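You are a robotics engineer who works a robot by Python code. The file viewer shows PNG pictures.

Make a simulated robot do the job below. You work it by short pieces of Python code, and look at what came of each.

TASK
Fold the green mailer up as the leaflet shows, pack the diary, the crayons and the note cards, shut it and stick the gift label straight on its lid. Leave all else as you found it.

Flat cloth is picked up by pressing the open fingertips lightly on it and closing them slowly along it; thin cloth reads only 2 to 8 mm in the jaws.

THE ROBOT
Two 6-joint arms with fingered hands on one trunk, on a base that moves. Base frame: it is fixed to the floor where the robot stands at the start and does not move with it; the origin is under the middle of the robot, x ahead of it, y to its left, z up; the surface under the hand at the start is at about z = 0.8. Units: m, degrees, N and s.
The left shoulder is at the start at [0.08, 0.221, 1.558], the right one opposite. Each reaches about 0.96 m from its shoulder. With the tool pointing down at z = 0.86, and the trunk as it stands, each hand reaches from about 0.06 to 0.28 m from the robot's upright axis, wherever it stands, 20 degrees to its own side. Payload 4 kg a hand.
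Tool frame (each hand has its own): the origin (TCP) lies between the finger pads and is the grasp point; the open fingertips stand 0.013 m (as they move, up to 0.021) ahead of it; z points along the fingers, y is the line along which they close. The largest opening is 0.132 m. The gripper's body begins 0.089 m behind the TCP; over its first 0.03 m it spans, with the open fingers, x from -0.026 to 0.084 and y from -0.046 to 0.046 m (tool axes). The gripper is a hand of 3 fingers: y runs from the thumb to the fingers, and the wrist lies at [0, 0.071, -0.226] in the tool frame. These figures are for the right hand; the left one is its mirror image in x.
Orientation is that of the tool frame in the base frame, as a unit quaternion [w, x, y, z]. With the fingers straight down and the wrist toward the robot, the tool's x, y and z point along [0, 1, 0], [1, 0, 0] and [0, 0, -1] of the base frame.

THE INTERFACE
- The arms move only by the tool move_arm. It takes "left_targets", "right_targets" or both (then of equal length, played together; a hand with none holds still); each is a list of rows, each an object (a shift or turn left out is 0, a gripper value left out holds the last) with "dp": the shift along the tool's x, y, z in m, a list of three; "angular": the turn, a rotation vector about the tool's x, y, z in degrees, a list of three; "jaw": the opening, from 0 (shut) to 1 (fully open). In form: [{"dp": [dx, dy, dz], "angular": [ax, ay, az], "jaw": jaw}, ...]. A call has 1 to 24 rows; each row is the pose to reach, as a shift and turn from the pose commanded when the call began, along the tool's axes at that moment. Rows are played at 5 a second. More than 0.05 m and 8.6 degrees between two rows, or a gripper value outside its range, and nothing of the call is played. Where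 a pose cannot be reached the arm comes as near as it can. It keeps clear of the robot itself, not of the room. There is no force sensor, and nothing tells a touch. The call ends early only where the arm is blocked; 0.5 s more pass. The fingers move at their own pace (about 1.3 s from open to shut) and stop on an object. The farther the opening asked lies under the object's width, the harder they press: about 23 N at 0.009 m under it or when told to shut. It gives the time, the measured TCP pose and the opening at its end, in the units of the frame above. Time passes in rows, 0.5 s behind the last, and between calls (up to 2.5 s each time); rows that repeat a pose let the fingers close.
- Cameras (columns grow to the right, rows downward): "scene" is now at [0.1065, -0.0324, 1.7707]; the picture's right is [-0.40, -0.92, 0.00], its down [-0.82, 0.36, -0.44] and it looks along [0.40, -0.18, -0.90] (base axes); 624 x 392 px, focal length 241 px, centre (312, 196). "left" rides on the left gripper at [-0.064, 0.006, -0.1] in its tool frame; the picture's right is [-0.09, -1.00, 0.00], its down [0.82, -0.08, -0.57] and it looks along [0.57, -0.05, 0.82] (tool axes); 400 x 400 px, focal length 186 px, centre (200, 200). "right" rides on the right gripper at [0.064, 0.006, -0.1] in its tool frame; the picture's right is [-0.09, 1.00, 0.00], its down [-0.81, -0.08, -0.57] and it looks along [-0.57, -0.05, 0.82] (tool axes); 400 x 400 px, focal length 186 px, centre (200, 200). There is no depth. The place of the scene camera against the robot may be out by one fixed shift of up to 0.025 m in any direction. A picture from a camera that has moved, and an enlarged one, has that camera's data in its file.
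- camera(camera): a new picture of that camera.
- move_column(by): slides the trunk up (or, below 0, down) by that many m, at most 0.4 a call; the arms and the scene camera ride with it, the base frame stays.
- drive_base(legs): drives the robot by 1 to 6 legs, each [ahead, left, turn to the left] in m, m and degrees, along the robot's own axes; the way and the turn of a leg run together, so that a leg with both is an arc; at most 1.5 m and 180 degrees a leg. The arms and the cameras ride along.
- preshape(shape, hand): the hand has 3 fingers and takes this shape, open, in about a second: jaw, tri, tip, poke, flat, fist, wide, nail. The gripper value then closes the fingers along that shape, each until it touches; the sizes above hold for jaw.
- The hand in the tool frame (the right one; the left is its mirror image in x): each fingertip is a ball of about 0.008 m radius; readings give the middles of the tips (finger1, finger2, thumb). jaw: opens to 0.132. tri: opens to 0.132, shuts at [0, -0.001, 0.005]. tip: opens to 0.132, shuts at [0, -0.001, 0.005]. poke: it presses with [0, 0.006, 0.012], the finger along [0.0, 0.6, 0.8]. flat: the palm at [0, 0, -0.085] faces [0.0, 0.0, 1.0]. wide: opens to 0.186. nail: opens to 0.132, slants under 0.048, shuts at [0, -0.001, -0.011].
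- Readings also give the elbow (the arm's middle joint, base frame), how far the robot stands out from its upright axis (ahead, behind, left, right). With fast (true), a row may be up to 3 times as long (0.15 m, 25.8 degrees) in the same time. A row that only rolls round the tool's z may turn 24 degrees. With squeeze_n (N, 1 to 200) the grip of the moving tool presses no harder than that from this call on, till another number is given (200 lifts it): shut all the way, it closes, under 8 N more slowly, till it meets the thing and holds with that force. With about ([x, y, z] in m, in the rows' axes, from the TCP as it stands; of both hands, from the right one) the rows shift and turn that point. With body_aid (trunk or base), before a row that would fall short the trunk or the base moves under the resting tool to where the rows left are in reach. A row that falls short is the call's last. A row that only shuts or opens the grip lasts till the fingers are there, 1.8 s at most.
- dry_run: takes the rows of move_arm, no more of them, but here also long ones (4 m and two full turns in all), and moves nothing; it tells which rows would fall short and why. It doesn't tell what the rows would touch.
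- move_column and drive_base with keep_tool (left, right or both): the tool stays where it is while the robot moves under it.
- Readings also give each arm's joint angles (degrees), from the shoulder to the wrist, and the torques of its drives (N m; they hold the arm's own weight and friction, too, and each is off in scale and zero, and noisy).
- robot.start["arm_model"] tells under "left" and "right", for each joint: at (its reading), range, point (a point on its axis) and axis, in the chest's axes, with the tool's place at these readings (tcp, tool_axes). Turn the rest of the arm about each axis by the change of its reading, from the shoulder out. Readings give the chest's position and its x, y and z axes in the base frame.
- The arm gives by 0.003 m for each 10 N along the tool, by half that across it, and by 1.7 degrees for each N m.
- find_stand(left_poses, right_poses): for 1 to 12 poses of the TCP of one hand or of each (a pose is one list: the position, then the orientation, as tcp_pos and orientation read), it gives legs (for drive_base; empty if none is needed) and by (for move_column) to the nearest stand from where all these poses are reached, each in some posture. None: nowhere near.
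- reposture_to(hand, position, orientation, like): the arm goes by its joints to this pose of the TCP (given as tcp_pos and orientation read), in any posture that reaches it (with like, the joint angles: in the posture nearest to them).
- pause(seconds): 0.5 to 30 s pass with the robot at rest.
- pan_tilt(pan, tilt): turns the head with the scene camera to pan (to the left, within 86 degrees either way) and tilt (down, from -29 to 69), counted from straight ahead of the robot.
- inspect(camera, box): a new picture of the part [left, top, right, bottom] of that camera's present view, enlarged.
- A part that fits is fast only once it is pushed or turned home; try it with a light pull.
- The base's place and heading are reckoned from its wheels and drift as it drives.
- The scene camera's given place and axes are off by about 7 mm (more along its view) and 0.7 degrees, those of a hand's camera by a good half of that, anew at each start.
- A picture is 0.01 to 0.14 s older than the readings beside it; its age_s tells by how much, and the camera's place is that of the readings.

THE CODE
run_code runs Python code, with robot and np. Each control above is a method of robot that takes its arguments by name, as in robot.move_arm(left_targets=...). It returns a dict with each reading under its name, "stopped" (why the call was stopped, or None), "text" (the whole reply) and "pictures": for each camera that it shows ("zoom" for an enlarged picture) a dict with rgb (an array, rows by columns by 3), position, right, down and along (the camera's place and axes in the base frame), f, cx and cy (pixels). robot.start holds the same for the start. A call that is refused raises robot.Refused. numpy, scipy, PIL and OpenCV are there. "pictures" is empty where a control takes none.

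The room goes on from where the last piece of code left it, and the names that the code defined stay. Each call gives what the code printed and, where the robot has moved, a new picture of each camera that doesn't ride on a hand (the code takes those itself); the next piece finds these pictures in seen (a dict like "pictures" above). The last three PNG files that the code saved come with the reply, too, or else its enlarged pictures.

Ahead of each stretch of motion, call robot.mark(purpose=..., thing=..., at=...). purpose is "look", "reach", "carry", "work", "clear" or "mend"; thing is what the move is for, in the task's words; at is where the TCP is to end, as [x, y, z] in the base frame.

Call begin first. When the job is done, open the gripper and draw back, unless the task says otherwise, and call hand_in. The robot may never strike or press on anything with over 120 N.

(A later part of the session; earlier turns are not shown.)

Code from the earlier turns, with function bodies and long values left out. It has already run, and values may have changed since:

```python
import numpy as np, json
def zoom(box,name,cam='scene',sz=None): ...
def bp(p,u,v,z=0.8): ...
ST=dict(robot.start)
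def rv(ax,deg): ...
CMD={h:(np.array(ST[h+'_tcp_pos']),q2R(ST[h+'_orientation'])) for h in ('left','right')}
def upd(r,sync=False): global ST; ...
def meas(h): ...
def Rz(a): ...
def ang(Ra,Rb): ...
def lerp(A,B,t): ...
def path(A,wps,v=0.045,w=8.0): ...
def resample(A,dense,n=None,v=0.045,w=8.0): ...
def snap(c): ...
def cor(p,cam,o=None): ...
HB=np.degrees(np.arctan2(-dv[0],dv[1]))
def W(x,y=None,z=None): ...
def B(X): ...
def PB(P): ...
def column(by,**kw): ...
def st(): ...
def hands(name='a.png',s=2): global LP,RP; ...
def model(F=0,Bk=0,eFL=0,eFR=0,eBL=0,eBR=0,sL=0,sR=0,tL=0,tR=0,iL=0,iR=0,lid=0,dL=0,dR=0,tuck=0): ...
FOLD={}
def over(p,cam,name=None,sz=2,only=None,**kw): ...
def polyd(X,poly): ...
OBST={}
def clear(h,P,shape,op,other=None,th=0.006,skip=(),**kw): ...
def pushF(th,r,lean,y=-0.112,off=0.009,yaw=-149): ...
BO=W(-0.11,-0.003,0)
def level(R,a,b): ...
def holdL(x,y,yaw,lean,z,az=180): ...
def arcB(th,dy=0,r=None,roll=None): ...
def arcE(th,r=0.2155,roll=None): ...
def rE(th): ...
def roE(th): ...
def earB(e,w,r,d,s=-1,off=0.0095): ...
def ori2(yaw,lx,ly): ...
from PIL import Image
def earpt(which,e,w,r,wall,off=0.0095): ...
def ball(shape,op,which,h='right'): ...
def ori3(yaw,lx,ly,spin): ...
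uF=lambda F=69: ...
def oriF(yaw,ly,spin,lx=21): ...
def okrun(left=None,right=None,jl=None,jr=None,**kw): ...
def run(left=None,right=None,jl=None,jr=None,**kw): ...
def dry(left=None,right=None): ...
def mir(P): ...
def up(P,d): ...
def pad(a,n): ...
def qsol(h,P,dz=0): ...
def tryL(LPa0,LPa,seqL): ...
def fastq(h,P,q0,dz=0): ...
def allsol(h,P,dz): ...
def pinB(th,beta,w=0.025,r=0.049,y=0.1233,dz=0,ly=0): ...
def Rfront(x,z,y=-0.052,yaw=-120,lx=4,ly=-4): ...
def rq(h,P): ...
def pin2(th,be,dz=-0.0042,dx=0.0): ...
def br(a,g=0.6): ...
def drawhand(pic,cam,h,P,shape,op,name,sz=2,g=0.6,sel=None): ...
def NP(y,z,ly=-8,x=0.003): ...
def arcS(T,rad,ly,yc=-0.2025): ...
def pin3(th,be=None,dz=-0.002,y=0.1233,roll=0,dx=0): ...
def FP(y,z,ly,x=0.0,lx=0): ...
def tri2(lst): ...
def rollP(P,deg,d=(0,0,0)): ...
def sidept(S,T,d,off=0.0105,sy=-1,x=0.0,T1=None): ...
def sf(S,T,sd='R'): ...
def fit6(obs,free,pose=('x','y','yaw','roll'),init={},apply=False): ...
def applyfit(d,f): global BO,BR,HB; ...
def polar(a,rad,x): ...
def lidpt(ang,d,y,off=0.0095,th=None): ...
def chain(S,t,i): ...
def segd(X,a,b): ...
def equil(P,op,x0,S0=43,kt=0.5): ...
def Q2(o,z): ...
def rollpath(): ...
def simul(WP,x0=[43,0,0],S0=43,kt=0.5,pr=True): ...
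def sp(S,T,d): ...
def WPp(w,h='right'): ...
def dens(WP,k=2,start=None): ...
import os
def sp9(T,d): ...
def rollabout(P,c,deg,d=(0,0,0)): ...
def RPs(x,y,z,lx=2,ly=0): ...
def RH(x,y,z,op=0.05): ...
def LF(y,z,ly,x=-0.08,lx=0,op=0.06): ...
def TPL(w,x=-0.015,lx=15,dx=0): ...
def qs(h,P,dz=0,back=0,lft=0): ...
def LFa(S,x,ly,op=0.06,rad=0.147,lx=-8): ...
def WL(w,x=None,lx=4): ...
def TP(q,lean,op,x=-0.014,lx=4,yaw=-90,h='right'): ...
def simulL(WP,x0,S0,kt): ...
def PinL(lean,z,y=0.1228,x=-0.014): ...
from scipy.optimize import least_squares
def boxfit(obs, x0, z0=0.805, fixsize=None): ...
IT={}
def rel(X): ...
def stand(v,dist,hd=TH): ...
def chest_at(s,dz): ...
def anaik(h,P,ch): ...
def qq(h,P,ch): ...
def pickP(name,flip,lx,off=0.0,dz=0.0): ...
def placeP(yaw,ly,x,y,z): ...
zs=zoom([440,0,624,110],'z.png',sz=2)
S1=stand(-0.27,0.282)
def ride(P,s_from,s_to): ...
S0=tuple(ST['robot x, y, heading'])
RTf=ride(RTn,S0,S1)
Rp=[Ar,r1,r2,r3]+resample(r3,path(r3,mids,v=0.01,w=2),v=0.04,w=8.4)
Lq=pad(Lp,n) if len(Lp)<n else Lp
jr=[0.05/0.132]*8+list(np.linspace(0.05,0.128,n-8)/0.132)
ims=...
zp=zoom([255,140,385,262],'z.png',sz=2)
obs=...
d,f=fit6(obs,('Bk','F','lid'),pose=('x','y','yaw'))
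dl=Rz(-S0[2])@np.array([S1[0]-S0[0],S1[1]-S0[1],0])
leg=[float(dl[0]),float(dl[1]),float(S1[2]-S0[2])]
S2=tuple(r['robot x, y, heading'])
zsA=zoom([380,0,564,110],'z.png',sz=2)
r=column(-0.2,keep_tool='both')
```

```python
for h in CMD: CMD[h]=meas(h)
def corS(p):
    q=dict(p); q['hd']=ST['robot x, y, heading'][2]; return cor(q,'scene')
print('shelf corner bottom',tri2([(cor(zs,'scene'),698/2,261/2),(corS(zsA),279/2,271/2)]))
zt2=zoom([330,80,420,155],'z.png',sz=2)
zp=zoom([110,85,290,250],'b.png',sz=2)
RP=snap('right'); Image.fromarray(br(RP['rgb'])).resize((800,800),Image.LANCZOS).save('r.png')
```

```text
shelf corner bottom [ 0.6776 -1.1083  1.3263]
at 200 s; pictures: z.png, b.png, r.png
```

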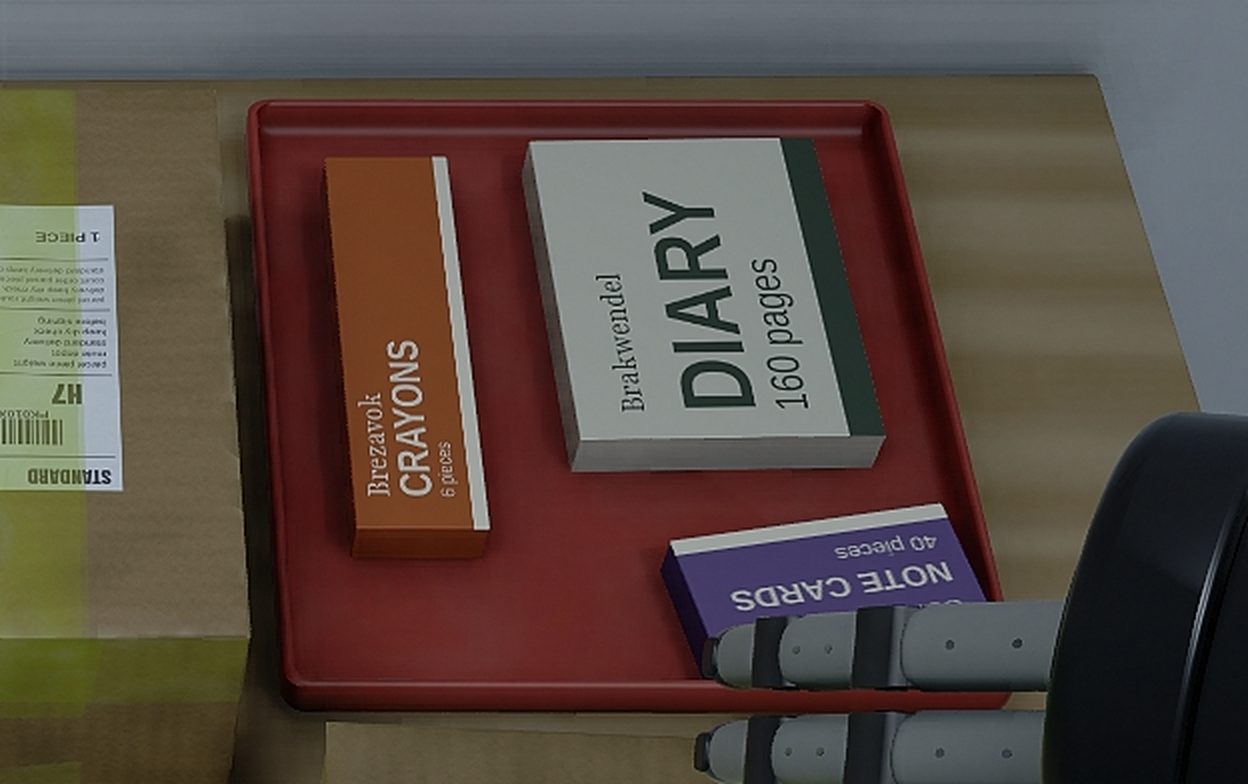

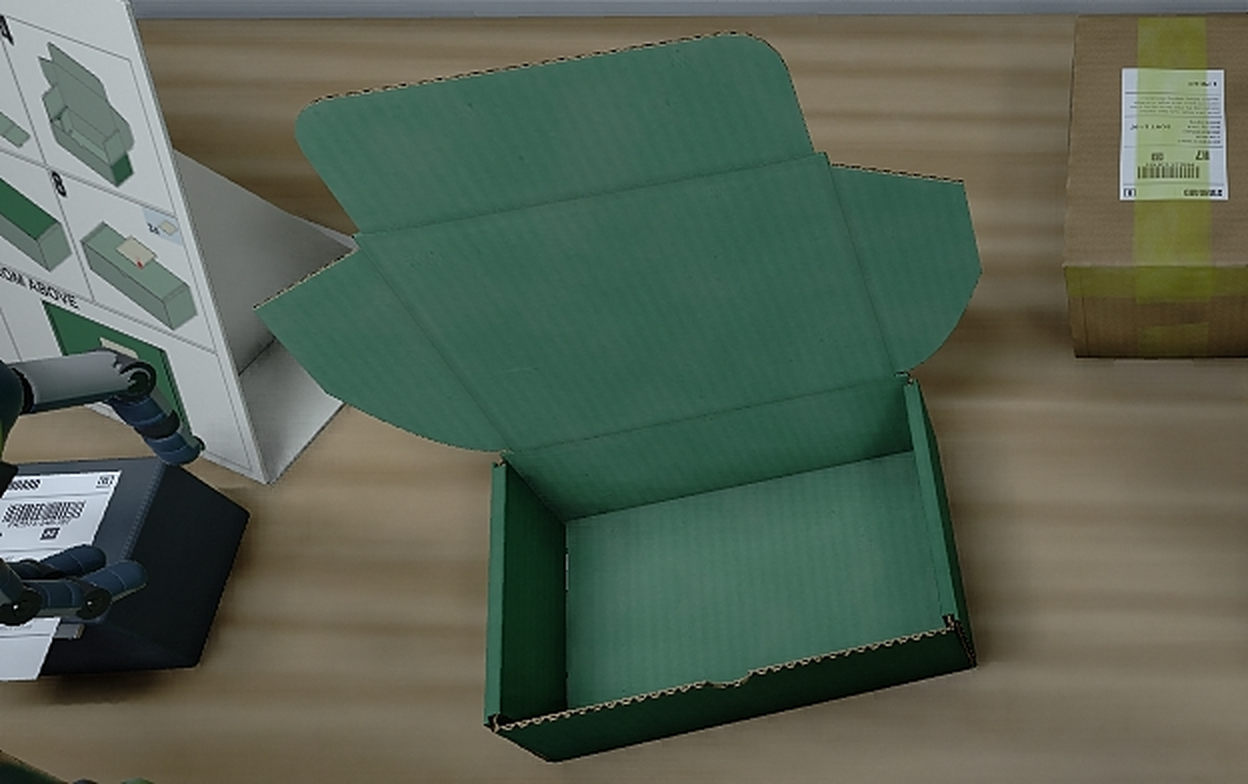

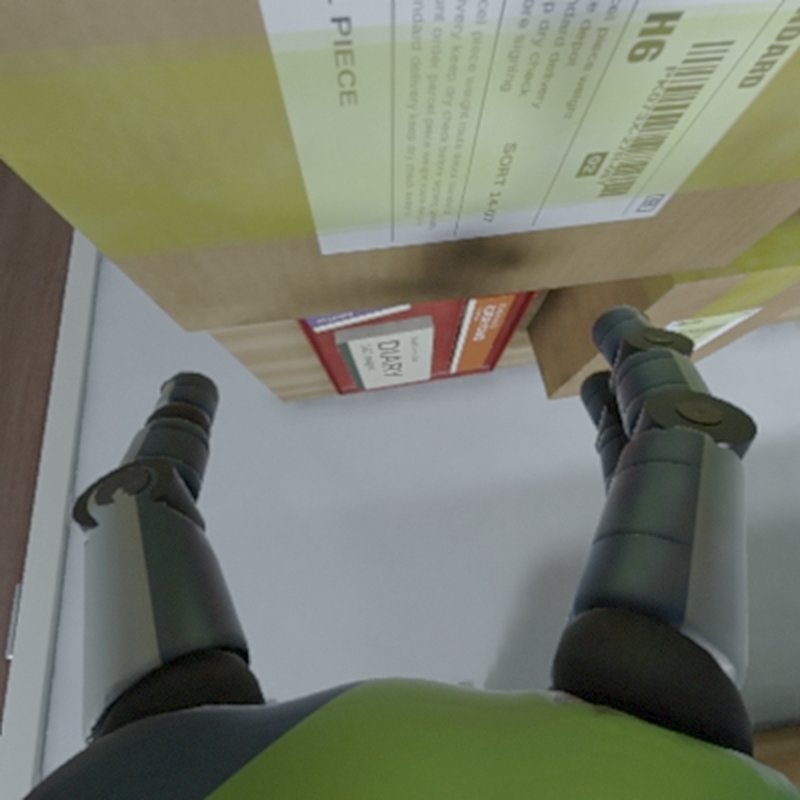

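```python
_zoom0,_snap0=zoom,snap
def zoom(*a,**k):
    p=dict(_zoom0(*a,**k)); p['hd']=ST['robot x, y, heading'][2]; return p
def snap(c):
    p=dict(_snap0(c)); p['hd']=ST['robot x, y, heading'][2]; return p
zt2=dict(zt2,hd=S2[2]); zp=dict(zp,hd=S2[2])
c=cor(zt2,'scene'); IT0=dict(IT)
oD=(c,2,[(1,1,1,529,141),(1,-1,1,813,138),(-1,-1,1,886,436),(-1,1,1,581,439),(-1,1,0,573,472),(-1,-1,0,872,468)])
oC=(c,2,[(1,1,1,325,157),(1,-1,1,446,156),(-1,-1,1,490,529),(-1,1,1,355,528),(-1,1,0,352,556),(-1,-1,0,484,558)])
oN=(c,2,[(1,1,1,670,541),(1,-1,1,941,504),(1,1,0,661,570)])
IT['diary']=boxfit([oD],IT['diary']); IT['crayons']=boxfit([oC],IT['crayons']); IT['cards']=boxfit([oN],IT['cards'],fixsize=IT0['cards'][3:])
for u,v in ((248,101),(888,102),(283,700)): print('tray',np.round(bp(c,u/2,v/2,0.818),3))
obs=[(zp,'scene',2,[('back',0.1567,0.1233,500,454),('back',0.1567,-0.1233,909,373),('base',-0.0815,-0.126,976,666),('front',-0.1567,0.1233,494,729),('front',-0.1567,-0.1233,955,628),('base',-0.0815,0.126,552,762),('lid',0.3167,0.1145,353,236),('lid',0.3167,-0.1145,827,153),('dL',0.288,0.181,254,307),('dR',0.288,-0.181,964,181)])]
d,f=fit6(obs,('Bk','F','lid'),pose=('x','y','yaw'))
```

```text
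[ 0.7914 -1.1283 -8.3211  0.1495  0.1053  0.0153] [0.3, 0.1, -0.2, -0.1, 0.1, -0.1, 0.1, 0.2, -0.4, -0.1, 0.1, 0.0]
[ 0.7857 -1.0177 -9.5572  0.1822  0.0452  0.0137] [-0.1, -0.3, 0.2, 0.2, 0.1, -0.0, 0.5, 0.2, -0.3, 0.2, -0.3, -0.3]
[ 0.6503 -1.132   1.0431  0.056   0.0958  0.0127] [0.0, 0.5, -0.1, 0.0, 0.0, -0.5, 0.0, 0.1, 0.4]
tray [ 0.914 -0.989  0.818]
tray [ 0.875 -1.227  0.818]
tray [ 0.632 -0.94   0.818]
{'x': -0.9, 'y': 6.2, 'yaw': 0.3} {'Bk': 82.9, 'F': 85.8, 'lid': -2.7}
[0.8, -0.1, -0.1, 0.3, -0.4, 0.1, -0.2, 0.4, -1.1, -0.2, 1.2, -0.2, 2.3, 0.5, -1.2, 1.1, -0.1, -0.1, -0.6, -0.9]
at 200 s; pictures: none, as the robot has not moved
```

```python
applyfit(d,f)
for k in OBST: OBST[k]=[p_+np.array([0.0,0.007,0]) for p_ in OBST[k]]
def pickP(name,lx,off=0.0,dz=0.0,side=0.0,z0=0.805):
    x,y,a,L,Wd,H=IT[name]
    R=Rz(a)@ori2(90,lx,0); c=np.array([x,y,z0+0.009+0.012*np.sin(np.radians(abs(lx)))+dz])+Rz(a)@np.array([-off,side,0])
    return (c-R@np.array([0,0,0.005]),R)
A=CMD['right']; G=pickP('diary',10,0.025,side=0.002); PRE=pickP('diary',12,0.035,0.055,side=0.002)
mid=(np.array([0.63,-1.105,0.945]),ori2(81,26,0))
Rp=resample(A,path(A,[mid,PRE],v=0.01,w=2),v=0.04,w=7)
for P in Rp: print(np.round(P[0],3),clear('right',P,'jaw',0.12),qs('right',P))
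print(qs('right',G))
robot.mark(purpose='reach',thing='diary',at=G[0].tolist())
r=run(right=Rp,jr=0.118/0.132)
RP=snap('right'); Image.fromarray(br(RP['rgb'])).resize((1200,1200),Image.LANCZOS).save('r.png')
zt3=zoom([330,80,420,155],'z.png',sz=2)
```

```text
[ 0.518 -1.084  0.962] [] [10, 131, -106, -98]
[ 0.554 -1.091  0.956] [] [16, 123, -106, -98]
[ 0.59  -1.098  0.951] [] [21, 114, -105, -98]
[ 0.626 -1.104  0.946] [] [27, 105, -104, -98]
[ 0.659 -1.109  0.929] [] [32, 94, -102, -96]
[ 0.691 -1.113  0.912] [] [38, 81, -99, -94]
[ 0.724 -1.117  0.894] [] [44, 66, -95, -91]
[ 0.756 -1.121  0.876] [] [54, 45, -89, -86]
None
right pos [ 0.7536 -1.1198  0.8796] err [-0.0024  0.0013  0.0032] angerr 0.2 open 0.1168 q [-3.3, 51.8, 0.0, 50.5, -40.3, -91.6, -88.1]
at 203 s; pictures: scene, r.png, z.png
```

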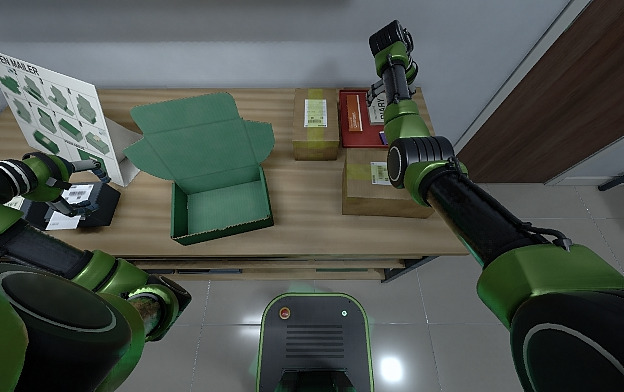

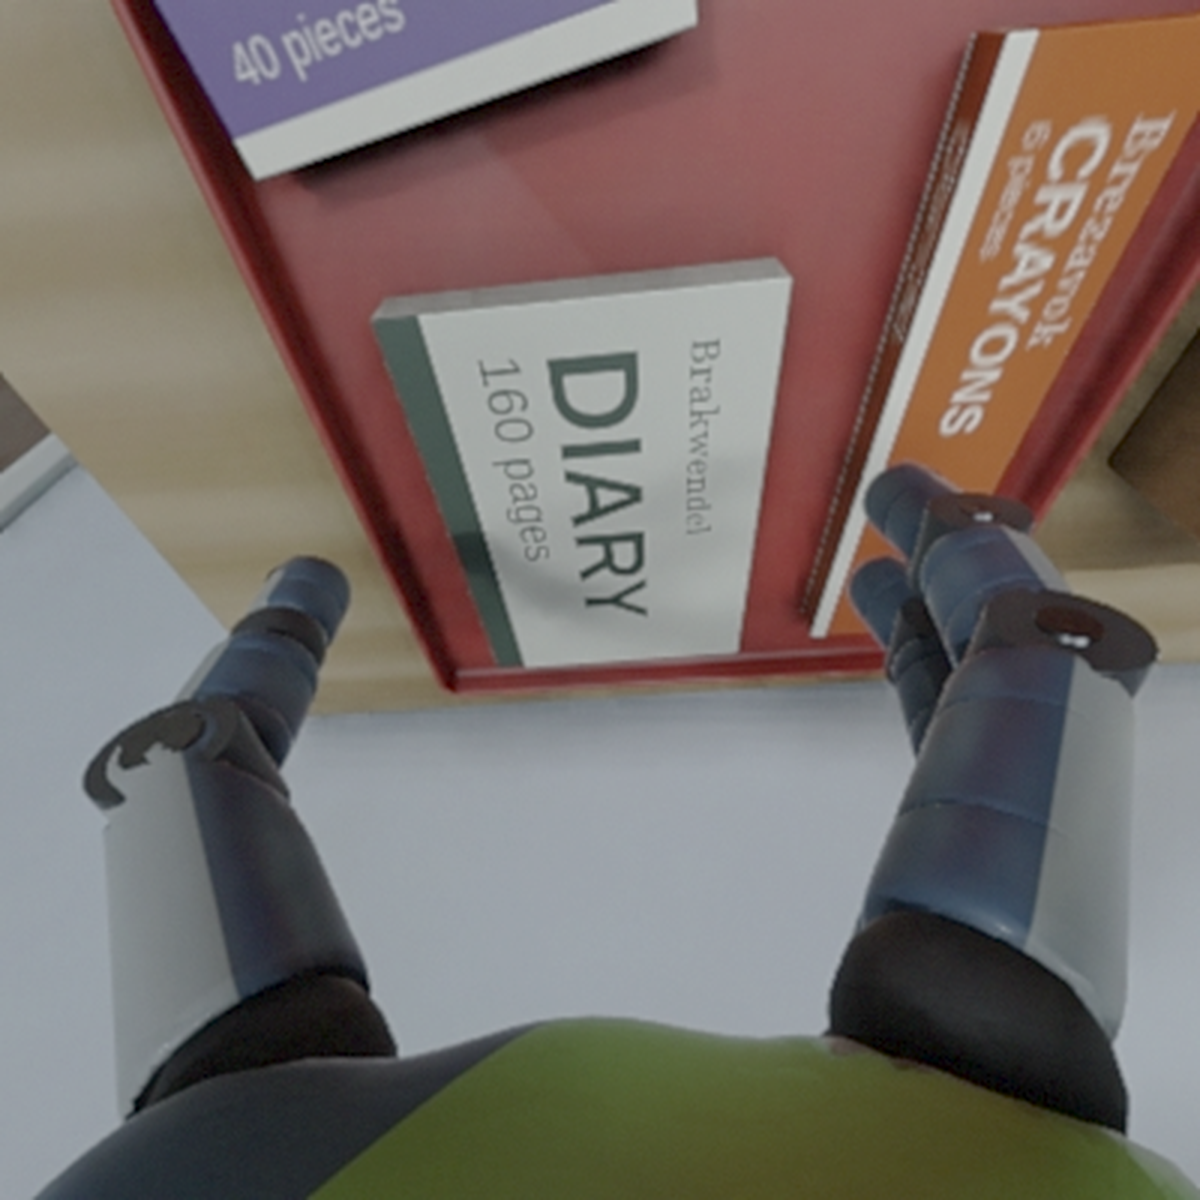

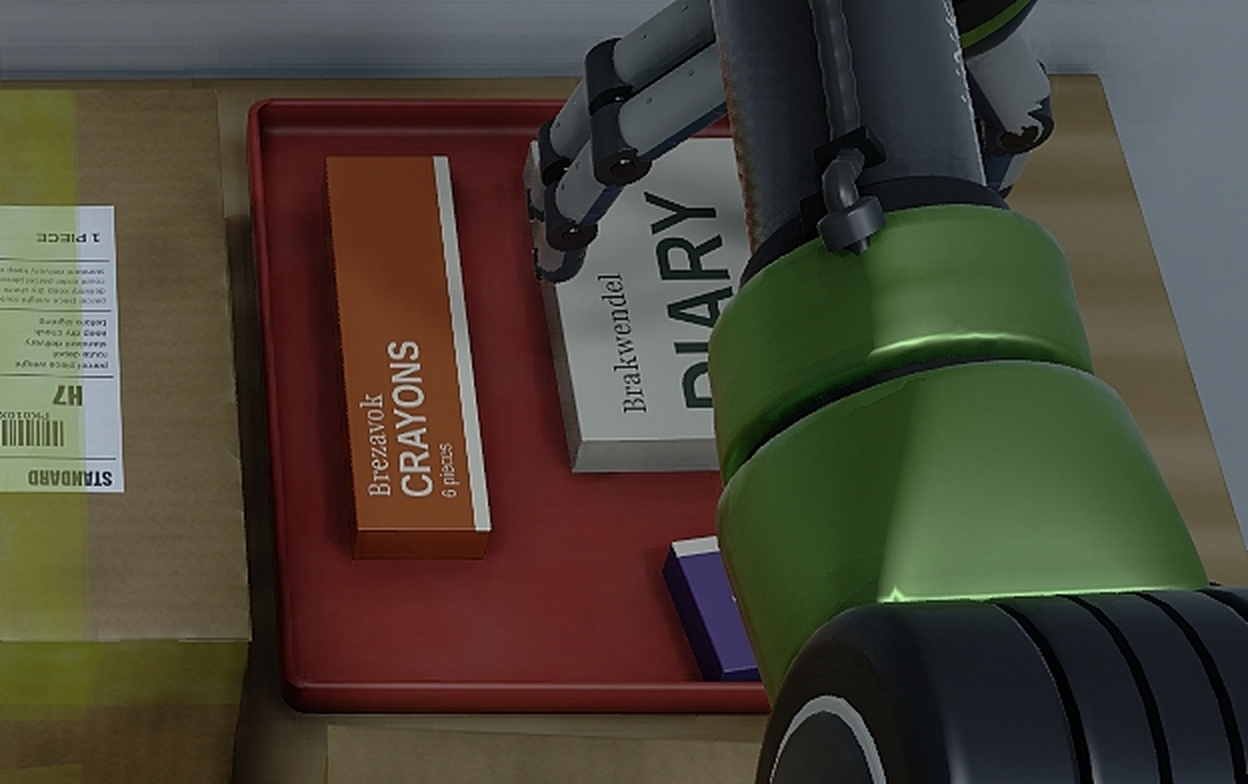

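```python
cR=cor(RP,'right')
hD=(cR,3,[(-1,-1,1,373,319),(-1,1,1,792,277),(1,1,1,740,652),(1,-1,1,498,667),(-1,-1,0,385,298),(-1,1,0,777,258)])
hC=(cR,3,[(-1,-1,1,1003,31),(1,-1,1,811,636),(-1,-1,0,975,32),(1,-1,0,797,612)])
hN=(cR,3,[(1,-1,1,258,179),(1,1,1,697,24)])
for z0 in (0.802,0.805,0.808):
    print(z0); boxfit([hD],IT['diary'],z0=z0); boxfit([oD,hD],IT['diary'],z0=z0)
boxfit([oC,hC],IT['crayons']); boxfit([oN,hN],IT['cards'],fixsize=IT0['cards'][3:])
for lx,off in ((10,0.025),(12,0.03),(14,0.03)):
    G=pickP('diary',lx,off,side=0.002); print(lx,off,okrun(right=[lerp(CMD['right'],G,0.5),G]),qs('right',G))
```

```text
0.802
[ 0.7887 -1.1255 -8.2132  0.1503  0.1072  0.0161] [-0.6, 0.5, 0.5, 0.0, -1.0, -0.6, 0.5, 0.3, 0.2, 0.1, 0.4, -0.3]
[ 0.788  -1.1263 -8.0976  0.1477  0.1057  0.0199] [-0.8, 2.0, -0.6, 1.6, 0.1, 0.6, -0.6, 1.2, -2.1, 4.3, -1.4, 4.1, -1.5, 2.9, -0.3, 2.2, -1.5, 1.3, -0.2, 2.4, 0.3, 1.0, -1.5, 0.7]
0.805
[ 0.7865 -1.1251 -8.2132  0.1476  0.1053  0.0158] [-0.6, 0.4, 0.5, 0.0, -1.0, -0.6, 0.5, 0.3, 0.2, 0.1, 0.4, -0.2]
[ 0.7868 -1.1257 -8.1509  0.1472  0.1049  0.0182] [-0.3, 2.0, -0.6, 1.6, -0.1, 0.5, -0.3, 1.0, -1.3, 2.9, -1.1, 2.7, -1.4, 2.1, 0.2, 1.6, -1.2, 1.3, -0.0, 2.4, -0.0, 0.9, -0.6, 0.5]
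0.808
[ 0.7843 -1.1247 -8.2132  0.145   0.1034  0.0155] [-0.6, 0.4, 0.5, 0.0, -0.9, -0.6, 0.4, 0.3, 0.2, 0.1, 0.4, -0.2]
[ 0.7856 -1.1252 -8.2047  0.1466  0.1041  0.0164] [0.3, 2.0, -0.7, 1.7, -0.3, 0.4, 0.1, 0.8, -0.6, 1.5, -0.7, 1.4, -1.3, 1.4, 0.7, 0.9, -0.9, 1.4, 0.2, 2.4, -0.3, 0.7, 0.3, 0.3]
[ 0.7816 -1.0163 -9.6555  0.1808  0.0449  0.0168] [0.2, 0.6, 0.4, 1.1, 0.0, 0.6, 0.5, 0.7, -0.7, 3.0, -1.0, 2.5, 1.4, 2.2, -0.8, 2.1, -1.4, 1.4, 0.7, -0.2]
[ 0.6466 -1.1296  0.6884  0.056   0.0953  0.0147] [-0.4, 1.9, -0.4, 1.9, -0.9, 2.3, -0.6, 1.4, -0.6, 2.1, 0.0, -0.4, 2.4]
10 0.025 True [66, 12, -75, -74]
12 0.03 True [56, 33, -81, -79]
14 0.03 True [53, 38, -82, -80]
at 203 s; pictures: scene
```

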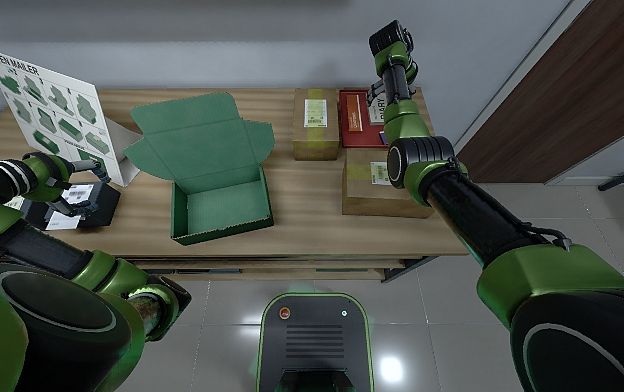

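```python
IT['diary']=np.array([0.7865,-1.1252,-8.2,0.148,0.1053,0.016]); IT['crayons']=np.array([0.781,-1.0152,-9.6,0.181,0.045,0.014]); IT['cards']=np.array([0.6455,-1.129,0.7,0.056,0.0955,0.014])
A=CMD['right']; G=pickP('diary',11,0.024,side=0.001,dz=-0.0005)
Rp=[lerp(A,G,0.45),lerp(A,G,0.8),G]
robot.mark(purpose='reach',thing='diary',at=G[0].tolist())
r=run(right=Rp+[G],jr=[0.118/0.132]*3+[0.090/0.132]); st()
RP=snap('right'); Image.fromarray(br(RP['rgb'])).resize((800,800),Image.LANCZOS).save('r.png')
```

```text
right pos [ 0.7634 -1.1207  0.8241] err [ 0.0015 -0.      0.0034] angerr 0.2 open 0.0995 q [-3.3, 56.3, 0.0, 32.5, -40.7, -82.1, -80.0]
left B [0.0324 0.2495 0.1677] tips [[-0.0123, 0.0314, 0.0054], [0.0124, 0.032, 0.0052], [-0.0003, -0.0336, 0.0036]] tq [-0.34, 11.13, -1.4, 6.51, 0.5, 0.38, 0.12]
right B [ 0.2522 -0.5901  0.0231] tips [[0.0119, 0.0587, 0.0052], [-0.0124, 0.0579, 0.0066], [0.0001, -0.057, 0.0034]] tq [1.2, 26.94, -2.8, 9.77, -0.97, 0.03, 0.04]
at 206 s; pictures: scene, r.png
```

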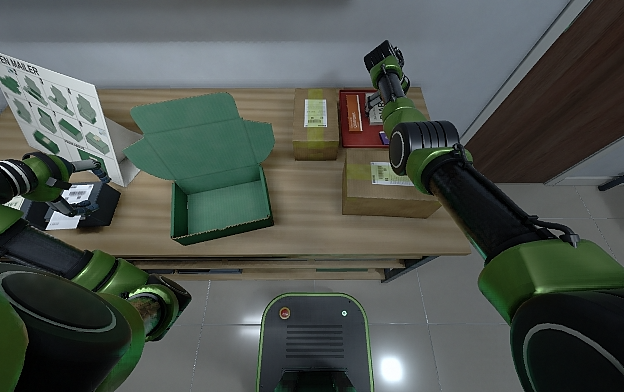

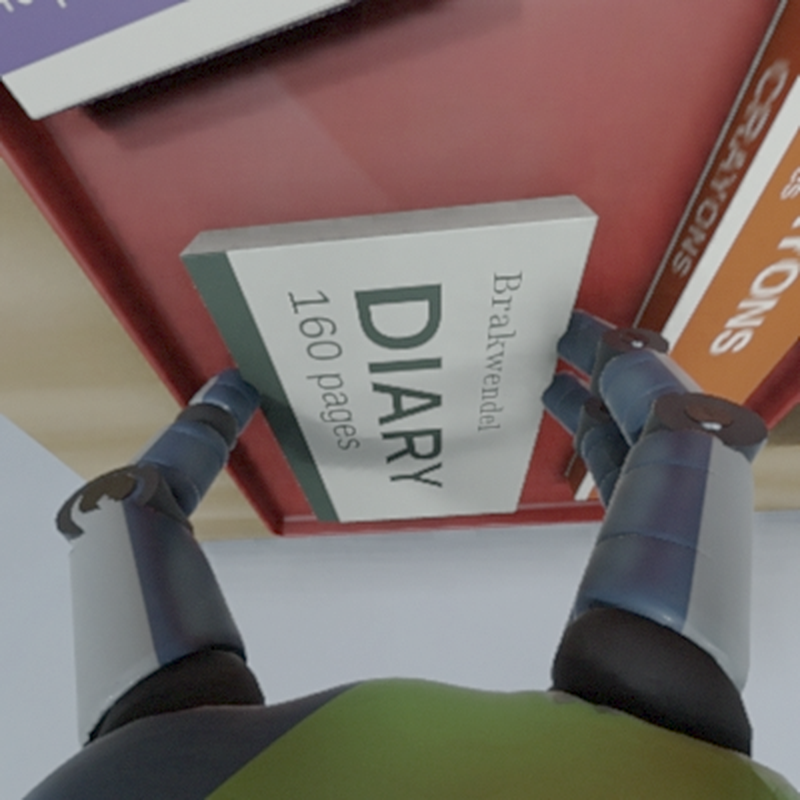

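```python
cR2=cor(RP,'right')
hD2=(cR2,2,[(-1,-1,1,180,255),(-1,1,1,598,215),(1,1,1,517,511),(1,-1,1,318,521),(-1,-1,0,199,232),(-1,1,0,577,195)])
def boxfitz(obs,x0,z0=0.805,size=None):
    def res(v):
        x,y,a,L,Wd,H,z0=v; out=[]
        for c,s,pts in obs:
            for sx,sy,t,u,w in pts:
                X=np.array([x,y,z0])+Rz(a)@np.array([sx*L/2,sy*Wd/2,t*H]); q=X-np.array(c['position']); z=q@np.array(c['along'])
                out+=[(q@np.array(c['right'])-(u/s-c['cx'])*z/c['f'])*1000,(q@np.array(c['down'])-(w/s-c['cy'])*z/c['f'])*1000]
        if size is not None: out+=[(Wd-size)*1e4]
        return np.array(out)
    s=least_squares(res,list(x0)+[z0]); print(np.round(s.x,4),np.round(s.fun,1).tolist()); return s.x
boxfitz([hD2],IT['diary'],size=0.1053); boxfitz([hD2],IT['diary'],size=0.103); boxfitz([hD,hD2],IT['diary'])
p,R=meas('right'); print([np.round(p+R@np.array(t),4).tolist() for t in ST['right_fingertips']])
```

```text
[ 0.7875 -1.1229 -8.342   0.1475  0.1053  0.015   0.8055] [-0.4, 0.2, 0.4, 0.1, -0.5, -0.7, 0.3, 0.4, 0.1, 0.0, 0.1, -0.1, -0.0]
[ 0.7851 -1.1224 -8.342   0.1443  0.103   0.0147  0.8079] [-0.4, 0.2, 0.4, 0.1, -0.5, -0.7, 0.3, 0.4, 0.1, 0.0, 0.1, -0.1, -0.0]
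[ 0.7868 -1.124  -8.2506  0.1474  0.1051  0.0153  0.8055] [0.8, 0.6, 1.6, 0.3, 0.1, -0.7, 1.7, 0.3, 1.5, 0.4, 1.6, 0.2, -1.8, 0.1, -0.8, -0.2, -1.5, -0.7, -0.8, 0.5, -1.2, -0.2, -1.1, -0.5]
[[0.7614, -1.0611, 0.8168], [0.7851, -1.0654, 0.8201], [0.7556, -1.1772, 0.8206]]
at 206 s; pictures: none, as the robot has not moved
```

```python
A=CMD['right']; G2=(A[0]+np.array([0,0.0005,-0.0038]),A[1])
robot.mark(purpose='mend',thing='diary',at=G2[0].tolist())
r=run(right=[A,G2,G2,G2],jr=[0.109/0.132,0.109/0.132,0.109/0.132,0.090/0.132])
p,R=meas('right'); print([np.round(p+R@np.array(t),4).tolist() for t in ST['right_fingertips']]); st()
GD=meas('right')
```

```text
right pos [ 0.7622 -1.1219  0.82  ] err [ 0.0003 -0.0017  0.0031] angerr 0.3 open 0.0984 q [-3.2, 56.0, 0.0, 32.6, -40.6, -81.9, -79.9]
[[0.7598, -1.0619, 0.8125], [0.7842, -1.0655, 0.8179], [0.7544, -1.1784, 0.8164]]
left B [0.0323 0.2495 0.1677] tips [[-0.0123, 0.0314, 0.0054], [0.0124, 0.032, 0.0052], [-0.0003, -0.0336, 0.0036]] tq [-0.15, 11.31, -0.89, 6.37, 0.33, 0.44, 0.12]
right B [ 0.2509 -0.5912  0.019 ] tips [[0.0124, 0.059, 0.0055], [-0.0128, 0.059, 0.0049], [0.0001, -0.057, 0.0034]] tq [1.03, 26.73, -2.85, 8.62, -0.96, 0.03, 0.03]
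at 208 s; pictures: scene
```

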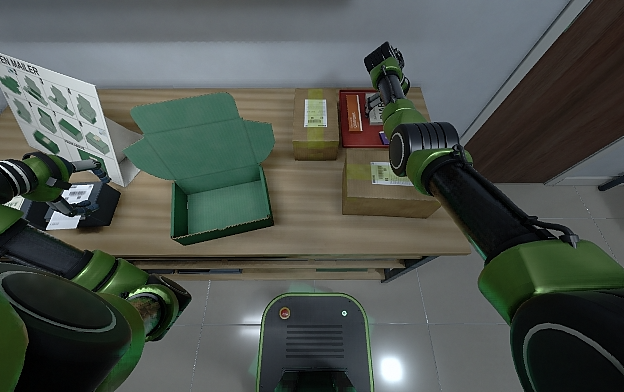

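```python
def carrier(G,c0,a0):
    def f(x,y,z,a,tilt=0,az=10):
        Q=rv(Rz(az)@np.array([0,-1.0,0]),tilt)@Rz(a-a0)
        return (np.array([x,y,z])+Q@(G[0]-c0),Q@G[1])
    return f
def objclear(P,G,c0,a0,L,Wd,H,**kw):
    Q=P[1]@G[1].T; g=np.array([[sx*L/2,sy*Wd/2,t*H] for sx in np.linspace(-1,1,9) for sy in np.linspace(-1,1,7) for t in (0,1)])
    X=B((c0+g@Rz(a0).T-G[0])@Q.T+P[0]); out=[]
    for k,poly in model(**{**FOLD,**kw}).items():
        if k.startswith('slot'): continue
        d=polyd(X,poly).min()
        if d<0.015: out.append('obj-%s %.0f'%(k,d*1000))
    for k,pl in OBST.items():
        d=np.min([polyd(X,B(p)).min() for p in pl])
        if d<0.02: out.append('obj-%s %.0f'%(k,d*1000))
    return out
cD=np.array([0.7868,-1.124,0.8055]); aD=-8.25; fD=carrier(GD,cD,aD)
e=W(0.0,0.005,0)
wps=[fD(0.782,-1.124,0.84,-8),fD(0.75,-1.10,0.895,2,3),fD(0.67,-1.015,0.935,25,9),fD(0.56,-0.875,0.945,53,10,25),fD(0.475,-0.71,0.925,80,5,40),fD(e[0]-0.002,e[1]-0.03,0.905,HB+90),fD(e[0],e[1],0.89,HB+90)]
Rp=resample(CMD['right'],path(CMD['right'],wps,v=0.01,w=2),v=0.04,w=7)
for P in Rp: print(np.round(P[0],3),clear('right',P,'jaw',0.1,th=0.012,other=('left',CMD['left'],'jaw',0.05)),objclear(P,GD,cD,aD,0.148,0.105,0.015),qs('right',P))
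PD=fD(e[0],e[1],0.8045,HB+90); print(PB(PD)[0],clear('right',PD,'jaw',0.11,th=0.012),qs('right',PD)); print(okrun(right=Rp))
```

```text
[ 0.757 -1.122  0.856] [] [] [54, 42, -87, -85]
[ 0.737 -1.11   0.888] [] [] [47, 61, -92, -96]
[ 0.716 -1.094  0.912] [] [] [41, 75, -94, -104]
[ 0.693 -1.072  0.923] [] [] [36, 86, -94, -111]
[ 0.67  -1.05   0.934] [] [] [32, 96, -94, -116]
[ 0.648 -1.028  0.945] [] [] [28, 104, -94, -121]
[ 0.623 -0.998  0.948] [] [] [24, 110, -95, -125]
[ 0.599 -0.967  0.95 ] ['!carton2-f1tip 19'] ['obj-carton2 9'] [21, 116, -95, -129]
[ 0.575 -0.935  0.953] [] ['obj-carton2 11'] [18, 121, -96, -132]
[ 0.55  -0.904  0.955] [] ['obj-carton2 13'] [16, 125, -96, -135]
[ 0.532 -0.87   0.953] [] ['obj-carton2 16'] [15, 127, -97, -137]
[ 0.516 -0.834  0.949] [] [] [14, 128, -97, -139]
[ 0.5   -0.798  0.945] [] ['obj-dR 2'] [14, 127, -97, -140]
[ 0.483 -0.762  0.941] [] [] [14, 127, -97, -142]
[ 0.471 -0.725  0.937] [] [] [15, 125, -97, -143]
[ 0.469 -0.686  0.931] [] [] [18, 120, -96, -143]
[ 0.468 -0.647  0.926] [] [] [21, 114, -95, -143]
[ 0.466 -0.608  0.92 ] [] [] [24, 108, -93, -144]
[ 0.468 -0.572  0.904] [] [] [26, 101, -90, -141]
[ 0.0015 -0.0196  0.018 ] ['base-f1tip 1', 'base-thtip 3', 'base-f2tip 6', 'front-f1mid 11', 'front-f1tip 12', 'front-f2mid 12', 'back-thtip 9', 'back-thmid 10', 'back-thdist 11', 'table-f1tip 3'] [21, 94, -78, -137]
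True
at 208 s; pictures: scene
```

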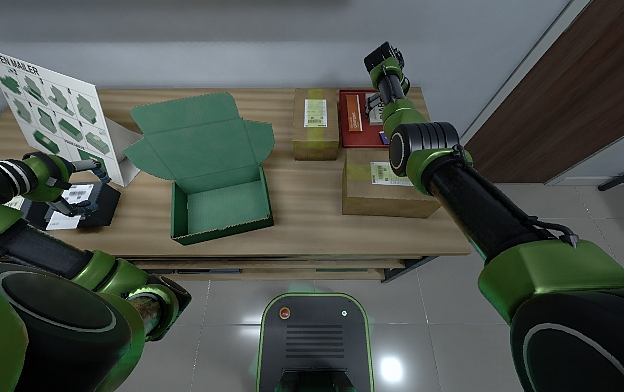

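```python
wps=[fD(0.782,-1.124,0.84,-8),fD(0.75,-1.10,0.90,2,2),fD(0.66,-1.025,0.952,28,4),fD(0.525,-0.89,0.958,60,4,25),fD(0.445,-0.72,0.93,86,2,40),fD(e[0]-0.006,e[1]-0.035,0.905,HB+90),fD(e[0],e[1],0.888,HB+90)]
Rp=resample(CMD['right'],path(CMD['right'],wps,v=0.01,w=2),v=0.04,w=7)
Rp=[lerp(CMD['right'],Rp[0],0.35)]+Rp
bad=[(i,clear('right',P,'jaw',0.1,th=0.012,other=('left',CMD['left'],'jaw',0.05)),objclear(P,GD,cD,aD,0.148,0.105,0.015)) for i,P in enumerate(Rp)]
bad=[b for b in bad if b[1] or b[2]]; print(bad)
assert not bad
robot.mark(purpose='carry',thing='diary',at=PD[0].tolist())
r=run(right=Rp); st()
RP=snap('right'); Image.fromarray(br(RP['rgb'])).resize((800,800),Image.LANCZOS).save('r.png')
zp=zoom([140,130,300,255],'z.png',sz=2)
zt3=zoom([340,100,420,155],'t.png',sz=2); Image.fromarray(br(zt3['rgb'])).resize((1248,784),Image.LANCZOS).save('t.png')
```

```text
[]
right pos [ 0.4692 -0.5726  0.9032] err [ 0.001  -0.0007  0.0007] angerr 0.2 open 0.0983 q [-55.0, 26.0, 0.0, 101.1, -18.4, -89.7, -140.7]
left B [0.0325 0.2497 0.1674] tips [[-0.0123, 0.0314, 0.0054], [0.0124, 0.032, 0.0052], [-0.0003, -0.0336, 0.0036]] tq [-0.27, 11.85, -1.2, 7.06, 0.47, 0.64, 0.09]
right B [ 0.0024 -0.0204  0.1022] tips [[0.0124, 0.059, 0.0055], [-0.0128, 0.059, 0.0049], [0.0001, -0.057, 0.0034]] tq [1.45, 18.98, -2.48, 9.12, -0.42, 0.66, 0.1]
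at 214 s; pictures: scene, r.png, z.png, t.png
```

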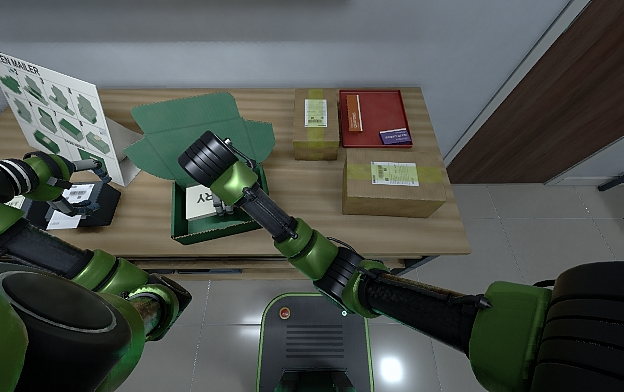

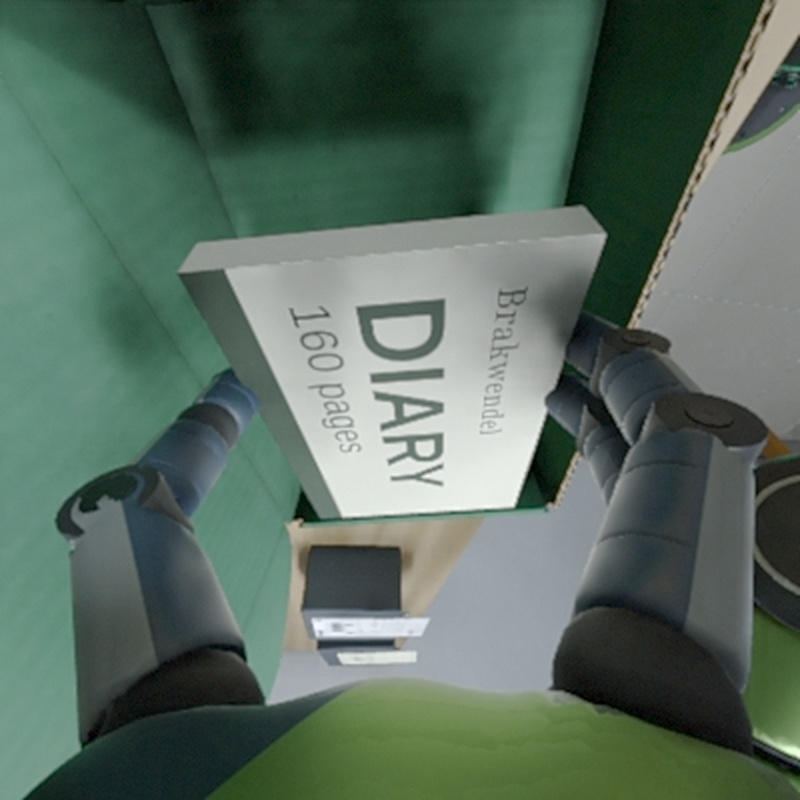

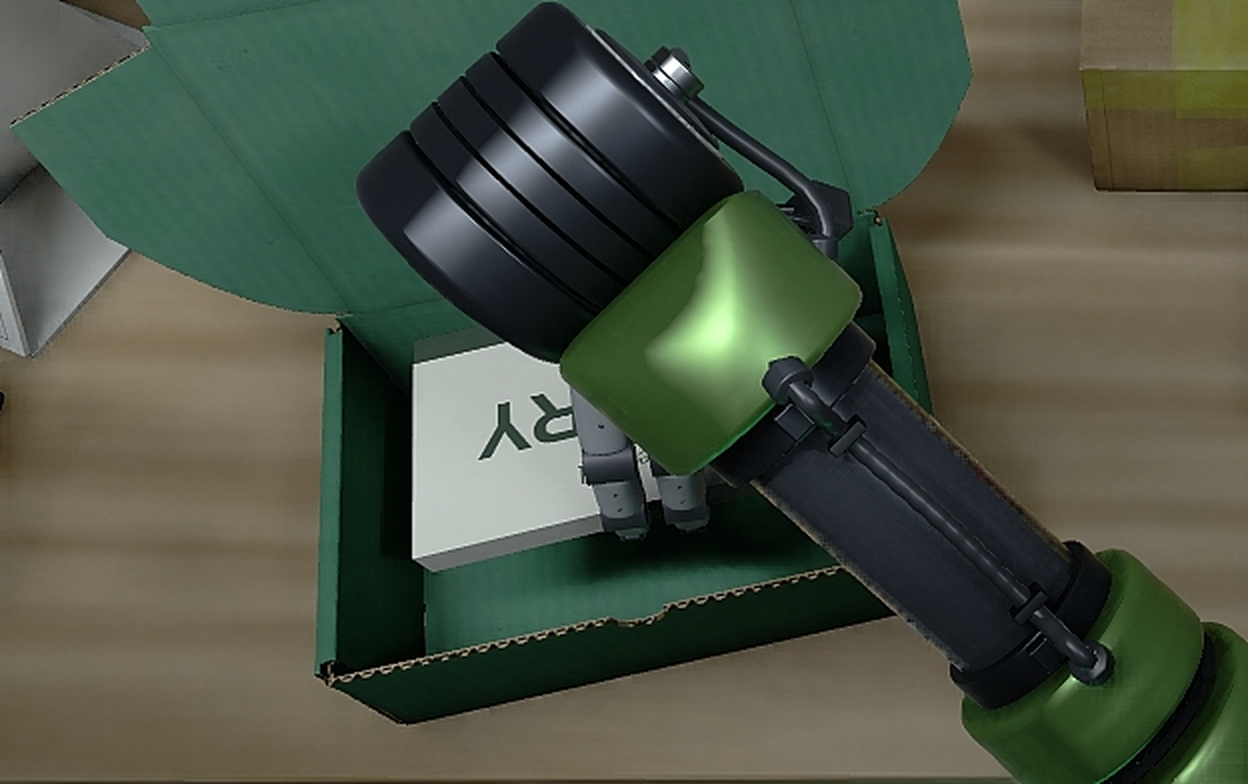

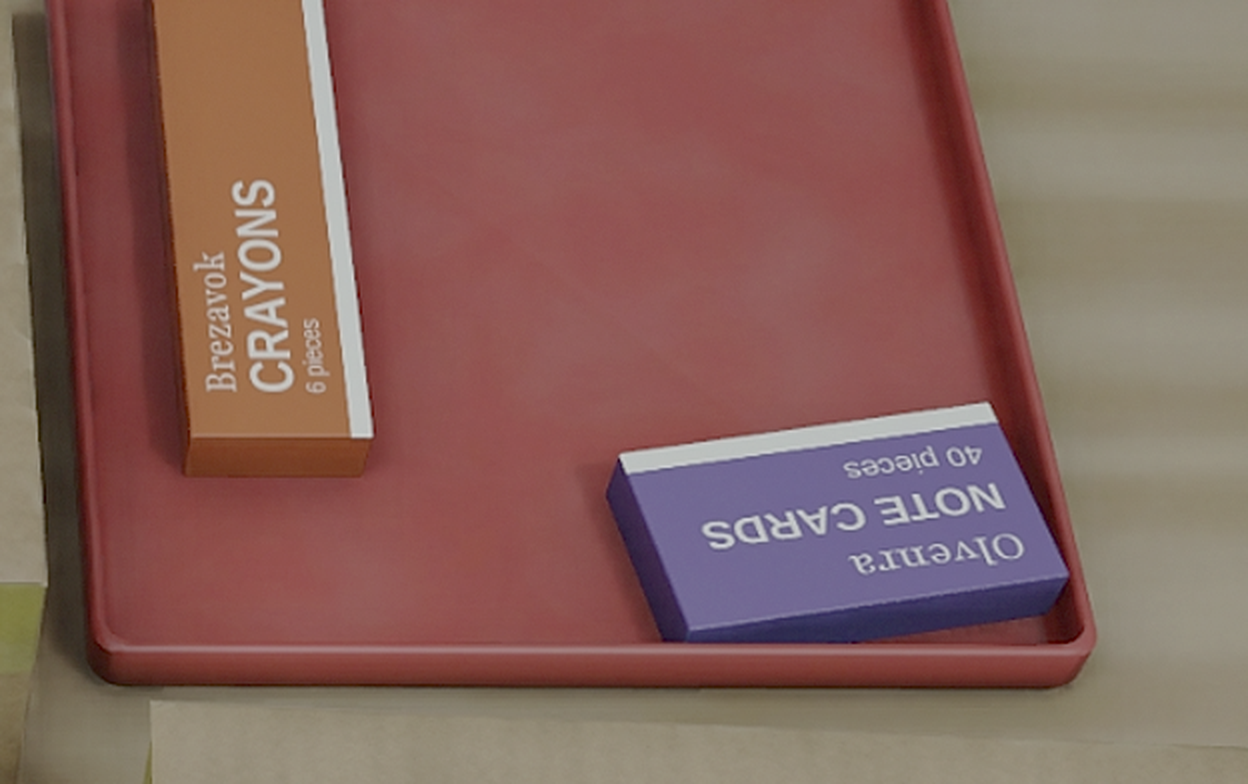

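```python
d,f=fit6([(RP,'right',2,[('back',0.1567,0.1233,291,524),('front',-0.1567,0.1233,551,510),('base',0.080,-0.116,150,5)])],(),pose=('x','y','yaw'))
cR=cor(RP,'right'); v=boxfitz([(cR,2,[(-1,-1,1,178,272),(-1,1,1,607,236),(1,1,1,517,508),(1,-1,1,320,519),(-1,-1,0,198,243),(-1,1,0,581,205)])],[e[0],e[1],HB+90,0.148,0.105,0.015],z0=0.888,size=0.105)
print(B(np.array([v[0],v[1],v[6]])),v[2]-HB)
over(RP,'right','r.png',sz=2)
```

```text
{'x': -0.5, 'y': -0.7, 'yaw': -0.6} {}
[-3.6, -0.3, 1.3, -1.4, 0.7, 0.8]
[ 0.4665 -0.5503 94.3129  0.1386  0.105   0.0145  0.8882] [1.0, -0.8, -1.2, -1.9, 1.5, 0.2, -2.1, 1.3, 1.0, 0.5, -0.2, 0.7, -0.0]
[0.0014 0.002  0.0872] 89.76362674455852
at 214 s; pictures: r.png
```

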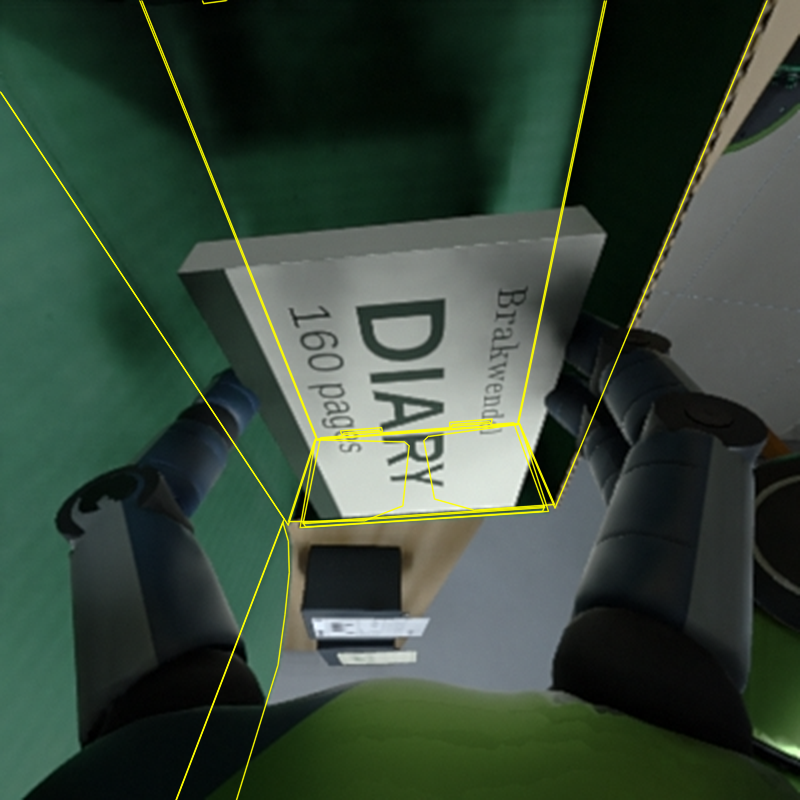

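```python
e=W(0.0015,0.005,0); A=CMD['right']; PD=fD(e[0],e[1],0.802,HB+90)
dn=[lerp(A,PD,t) for t in (0.35,0.7,0.92,1.0)]
robot.mark(purpose='carry',thing='diary',at=PD[0].tolist())
r=run(right=dn+[PD],jr=[0.090/0.132]*4+[0.114/0.132]); st()
def pickP(name,lx,off=0.0,dz=0.0,side=0.0,z0=0.8055):
    x,y,a,L,Wd,H=IT[name]
    R=Rz(a)@ori2(90,lx,0); c=np.array([x,y,z0+0.0085+0.012*np.sin(np.radians(abs(lx)))+dz])+Rz(a)@np.array([-off,side,0])
    return (c-R@np.array([0,0,0.005]),R)
PREC=pickP('crayons',11,0.028,0.045,side=-0.016)
def Hd(x,y,z,yaw,lx): return (np.array([x,y,z]),Rz(yaw-90)@ori2(90,lx,0))
wps=[up(PD,0.04),up(PD,0.09),Hd(0.46,-0.72,0.935,170,12),Hd(0.545,-0.90,0.958,135,15),Hd(0.665,-1.02,0.935,98,17),Hd(0.735,-1.028,0.89,83,13),PREC]
Rp=resample(PD,path(PD,wps,v=0.01,w=2),v=0.042,w=7.5); ops=[0.114]*3+list(np.linspace(0.11,0.08,6))+[0.08]*30
bad=[(i,clear('right',P,'jaw',op,th=0.006,other=('left',CMD['left'],'jaw',0.05)),qs('right',P)) for i,(P,op) in enumerate(zip(Rp,ops))]
print(len(Rp),[b for b in bad if b[1] or b[2] is None]); print(clear('right',pickP('crayons',9,0.015,side=-0.014),'jaw',0.08),qs('right',pickP('crayons',9,0.015,side=-0.014)))
```

```text
right pos [ 0.469  -0.5699  0.8171] err [-0.0007  0.0019  0.0006] angerr 0.4 open 0.1151 q [-54.9, 20.9, 0.0, 93.7, -18.4, -78.0, -136.6]
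left B [0.0324 0.2499 0.1674] tips [[-0.0123, 0.0314, 0.0054], [0.0124, 0.032, 0.0052], [-0.0003, -0.0336, 0.0036]] tq [-1.1, 12.09, -1.65, 6.79, 0.41, 0.5, 0.22]
right B [ 0.0024 -0.0177  0.0161] tips [[0.012, 0.0702, 0.005], [-0.0115, 0.0661, 0.0052], [0.0001, -0.0656, 0.0045]] tq [0.3, 14.31, -2.63, 7.06, -0.39, 0.17, 0.0]
23 [(0, ['back-thmid -10', 'back-thdist -8', 'back-thtip -2', 'lid-thmid -7', 'lid-thprox -6', 'lid-thdist 5'], [27, 88, -78, -137]), (1, ['lid-thprox -12', 'lid-thmid -2'], [33, 82, -78, -137]), (2, ['lid-palm -12', 'lid-thprox -10', 'lid-neck 2'], [40, 74, -77, -136]), (3, ['lid-palm -24', 'lid-neck -10', 'lid-block -8', 'tuck-palm -12', 'tuck-neck -10', 'tuck-block -4'], [44, 70, -77, -136]), (4, ['lid-thprox -12', 'lid-palm -5', 'tuck-palm -1'], [38, 81, -83, -137]), (5, ['lid-thprox -11', 'lid-thmid -8', 'lid-thdist 3'], [33, 91, -87, -138]), (6, ['lid-thmid -4', 'lid-thdist -3', 'lid-thtip -3'], [29, 100, -91, -139])]
['!carton1-f2prox 14', 'table-f1tip 4'] [66, 12, -81, -68]
at 215 s; pictures: scene
```

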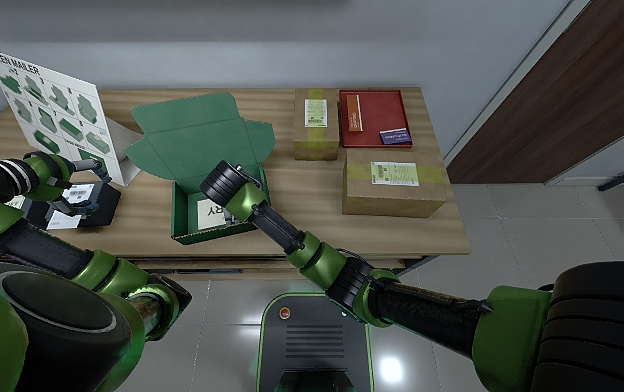

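```python
def upz(P,d): return (P[0]+np.array([0,0,d]),P[1])
wps=[upz(PD,0.04),upz(PD,0.09),Hd(0.455,-0.72,0.935,170,12),Hd(0.535,-0.90,0.958,135,15),Hd(0.665,-1.025,0.94,98,17),Hd(0.735,-1.032,0.89,83,13),PREC]
Rp=resample(PD,path(PD,wps,v=0.01,w=2),v=0.042,w=7.5); ops=([0.114]*2+list(np.linspace(0.11,0.08,6))+[0.08]*30)[:len(Rp)]
bad=[(i,clear('right',P,'jaw',op,th=0.005,other=('left',CMD['left'],'jaw',0.05)),qs('right',P)) for i,(P,op) in enumerate(zip(Rp,ops))]
bad=[b for b in bad if b[1] or b[2] is None]; print(len(Rp),bad)
assert all(b[2] is not None and all(int(s.split()[-1])>=5 for s in b[1]) for b in bad)
robot.mark(purpose='reach',thing='crayons',at=pickP('crayons',10,0.02,side=-0.014)[0].tolist())
r=run(right=Rp,jr=[o_/0.132 for o_ in ops]); st()
RP=snap('right'); Image.fromarray(br(RP['rgb'])).resize((1200,1200),Image.LANCZOS).save('r.png')
zp=zoom([140,130,300,255],'z.png',sz=2)
```

```text
19 []
right pos [ 0.7482 -1.0244  0.8655] err [-0.0016  0.0017 -0.0007] angerr 0.2 open 0.0796 q [-11.7, 50.8, 0.0, 50.1, -41.8, -97.6, -80.7]
left B [0.0322 0.2499 0.1676] tips [[-0.0123, 0.0314, 0.0054], [0.0124, 0.032, 0.0052], [-0.0003, -0.0336, 0.0036]] tq [-0.17, 11.62, -1.22, 7.05, 0.44, 0.49, 0.11]
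right B [ 0.2447 -0.4929  0.0645] tips [[0.0115, 0.0477, 0.0051], [-0.0113, 0.0485, 0.0052], [0.0003, -0.049, 0.0044]] tq [0.75, 25.78, -2.62, 8.26, -0.75, 0.0, 0.03]
at 220 s; pictures: scene, r.png, z.png
```

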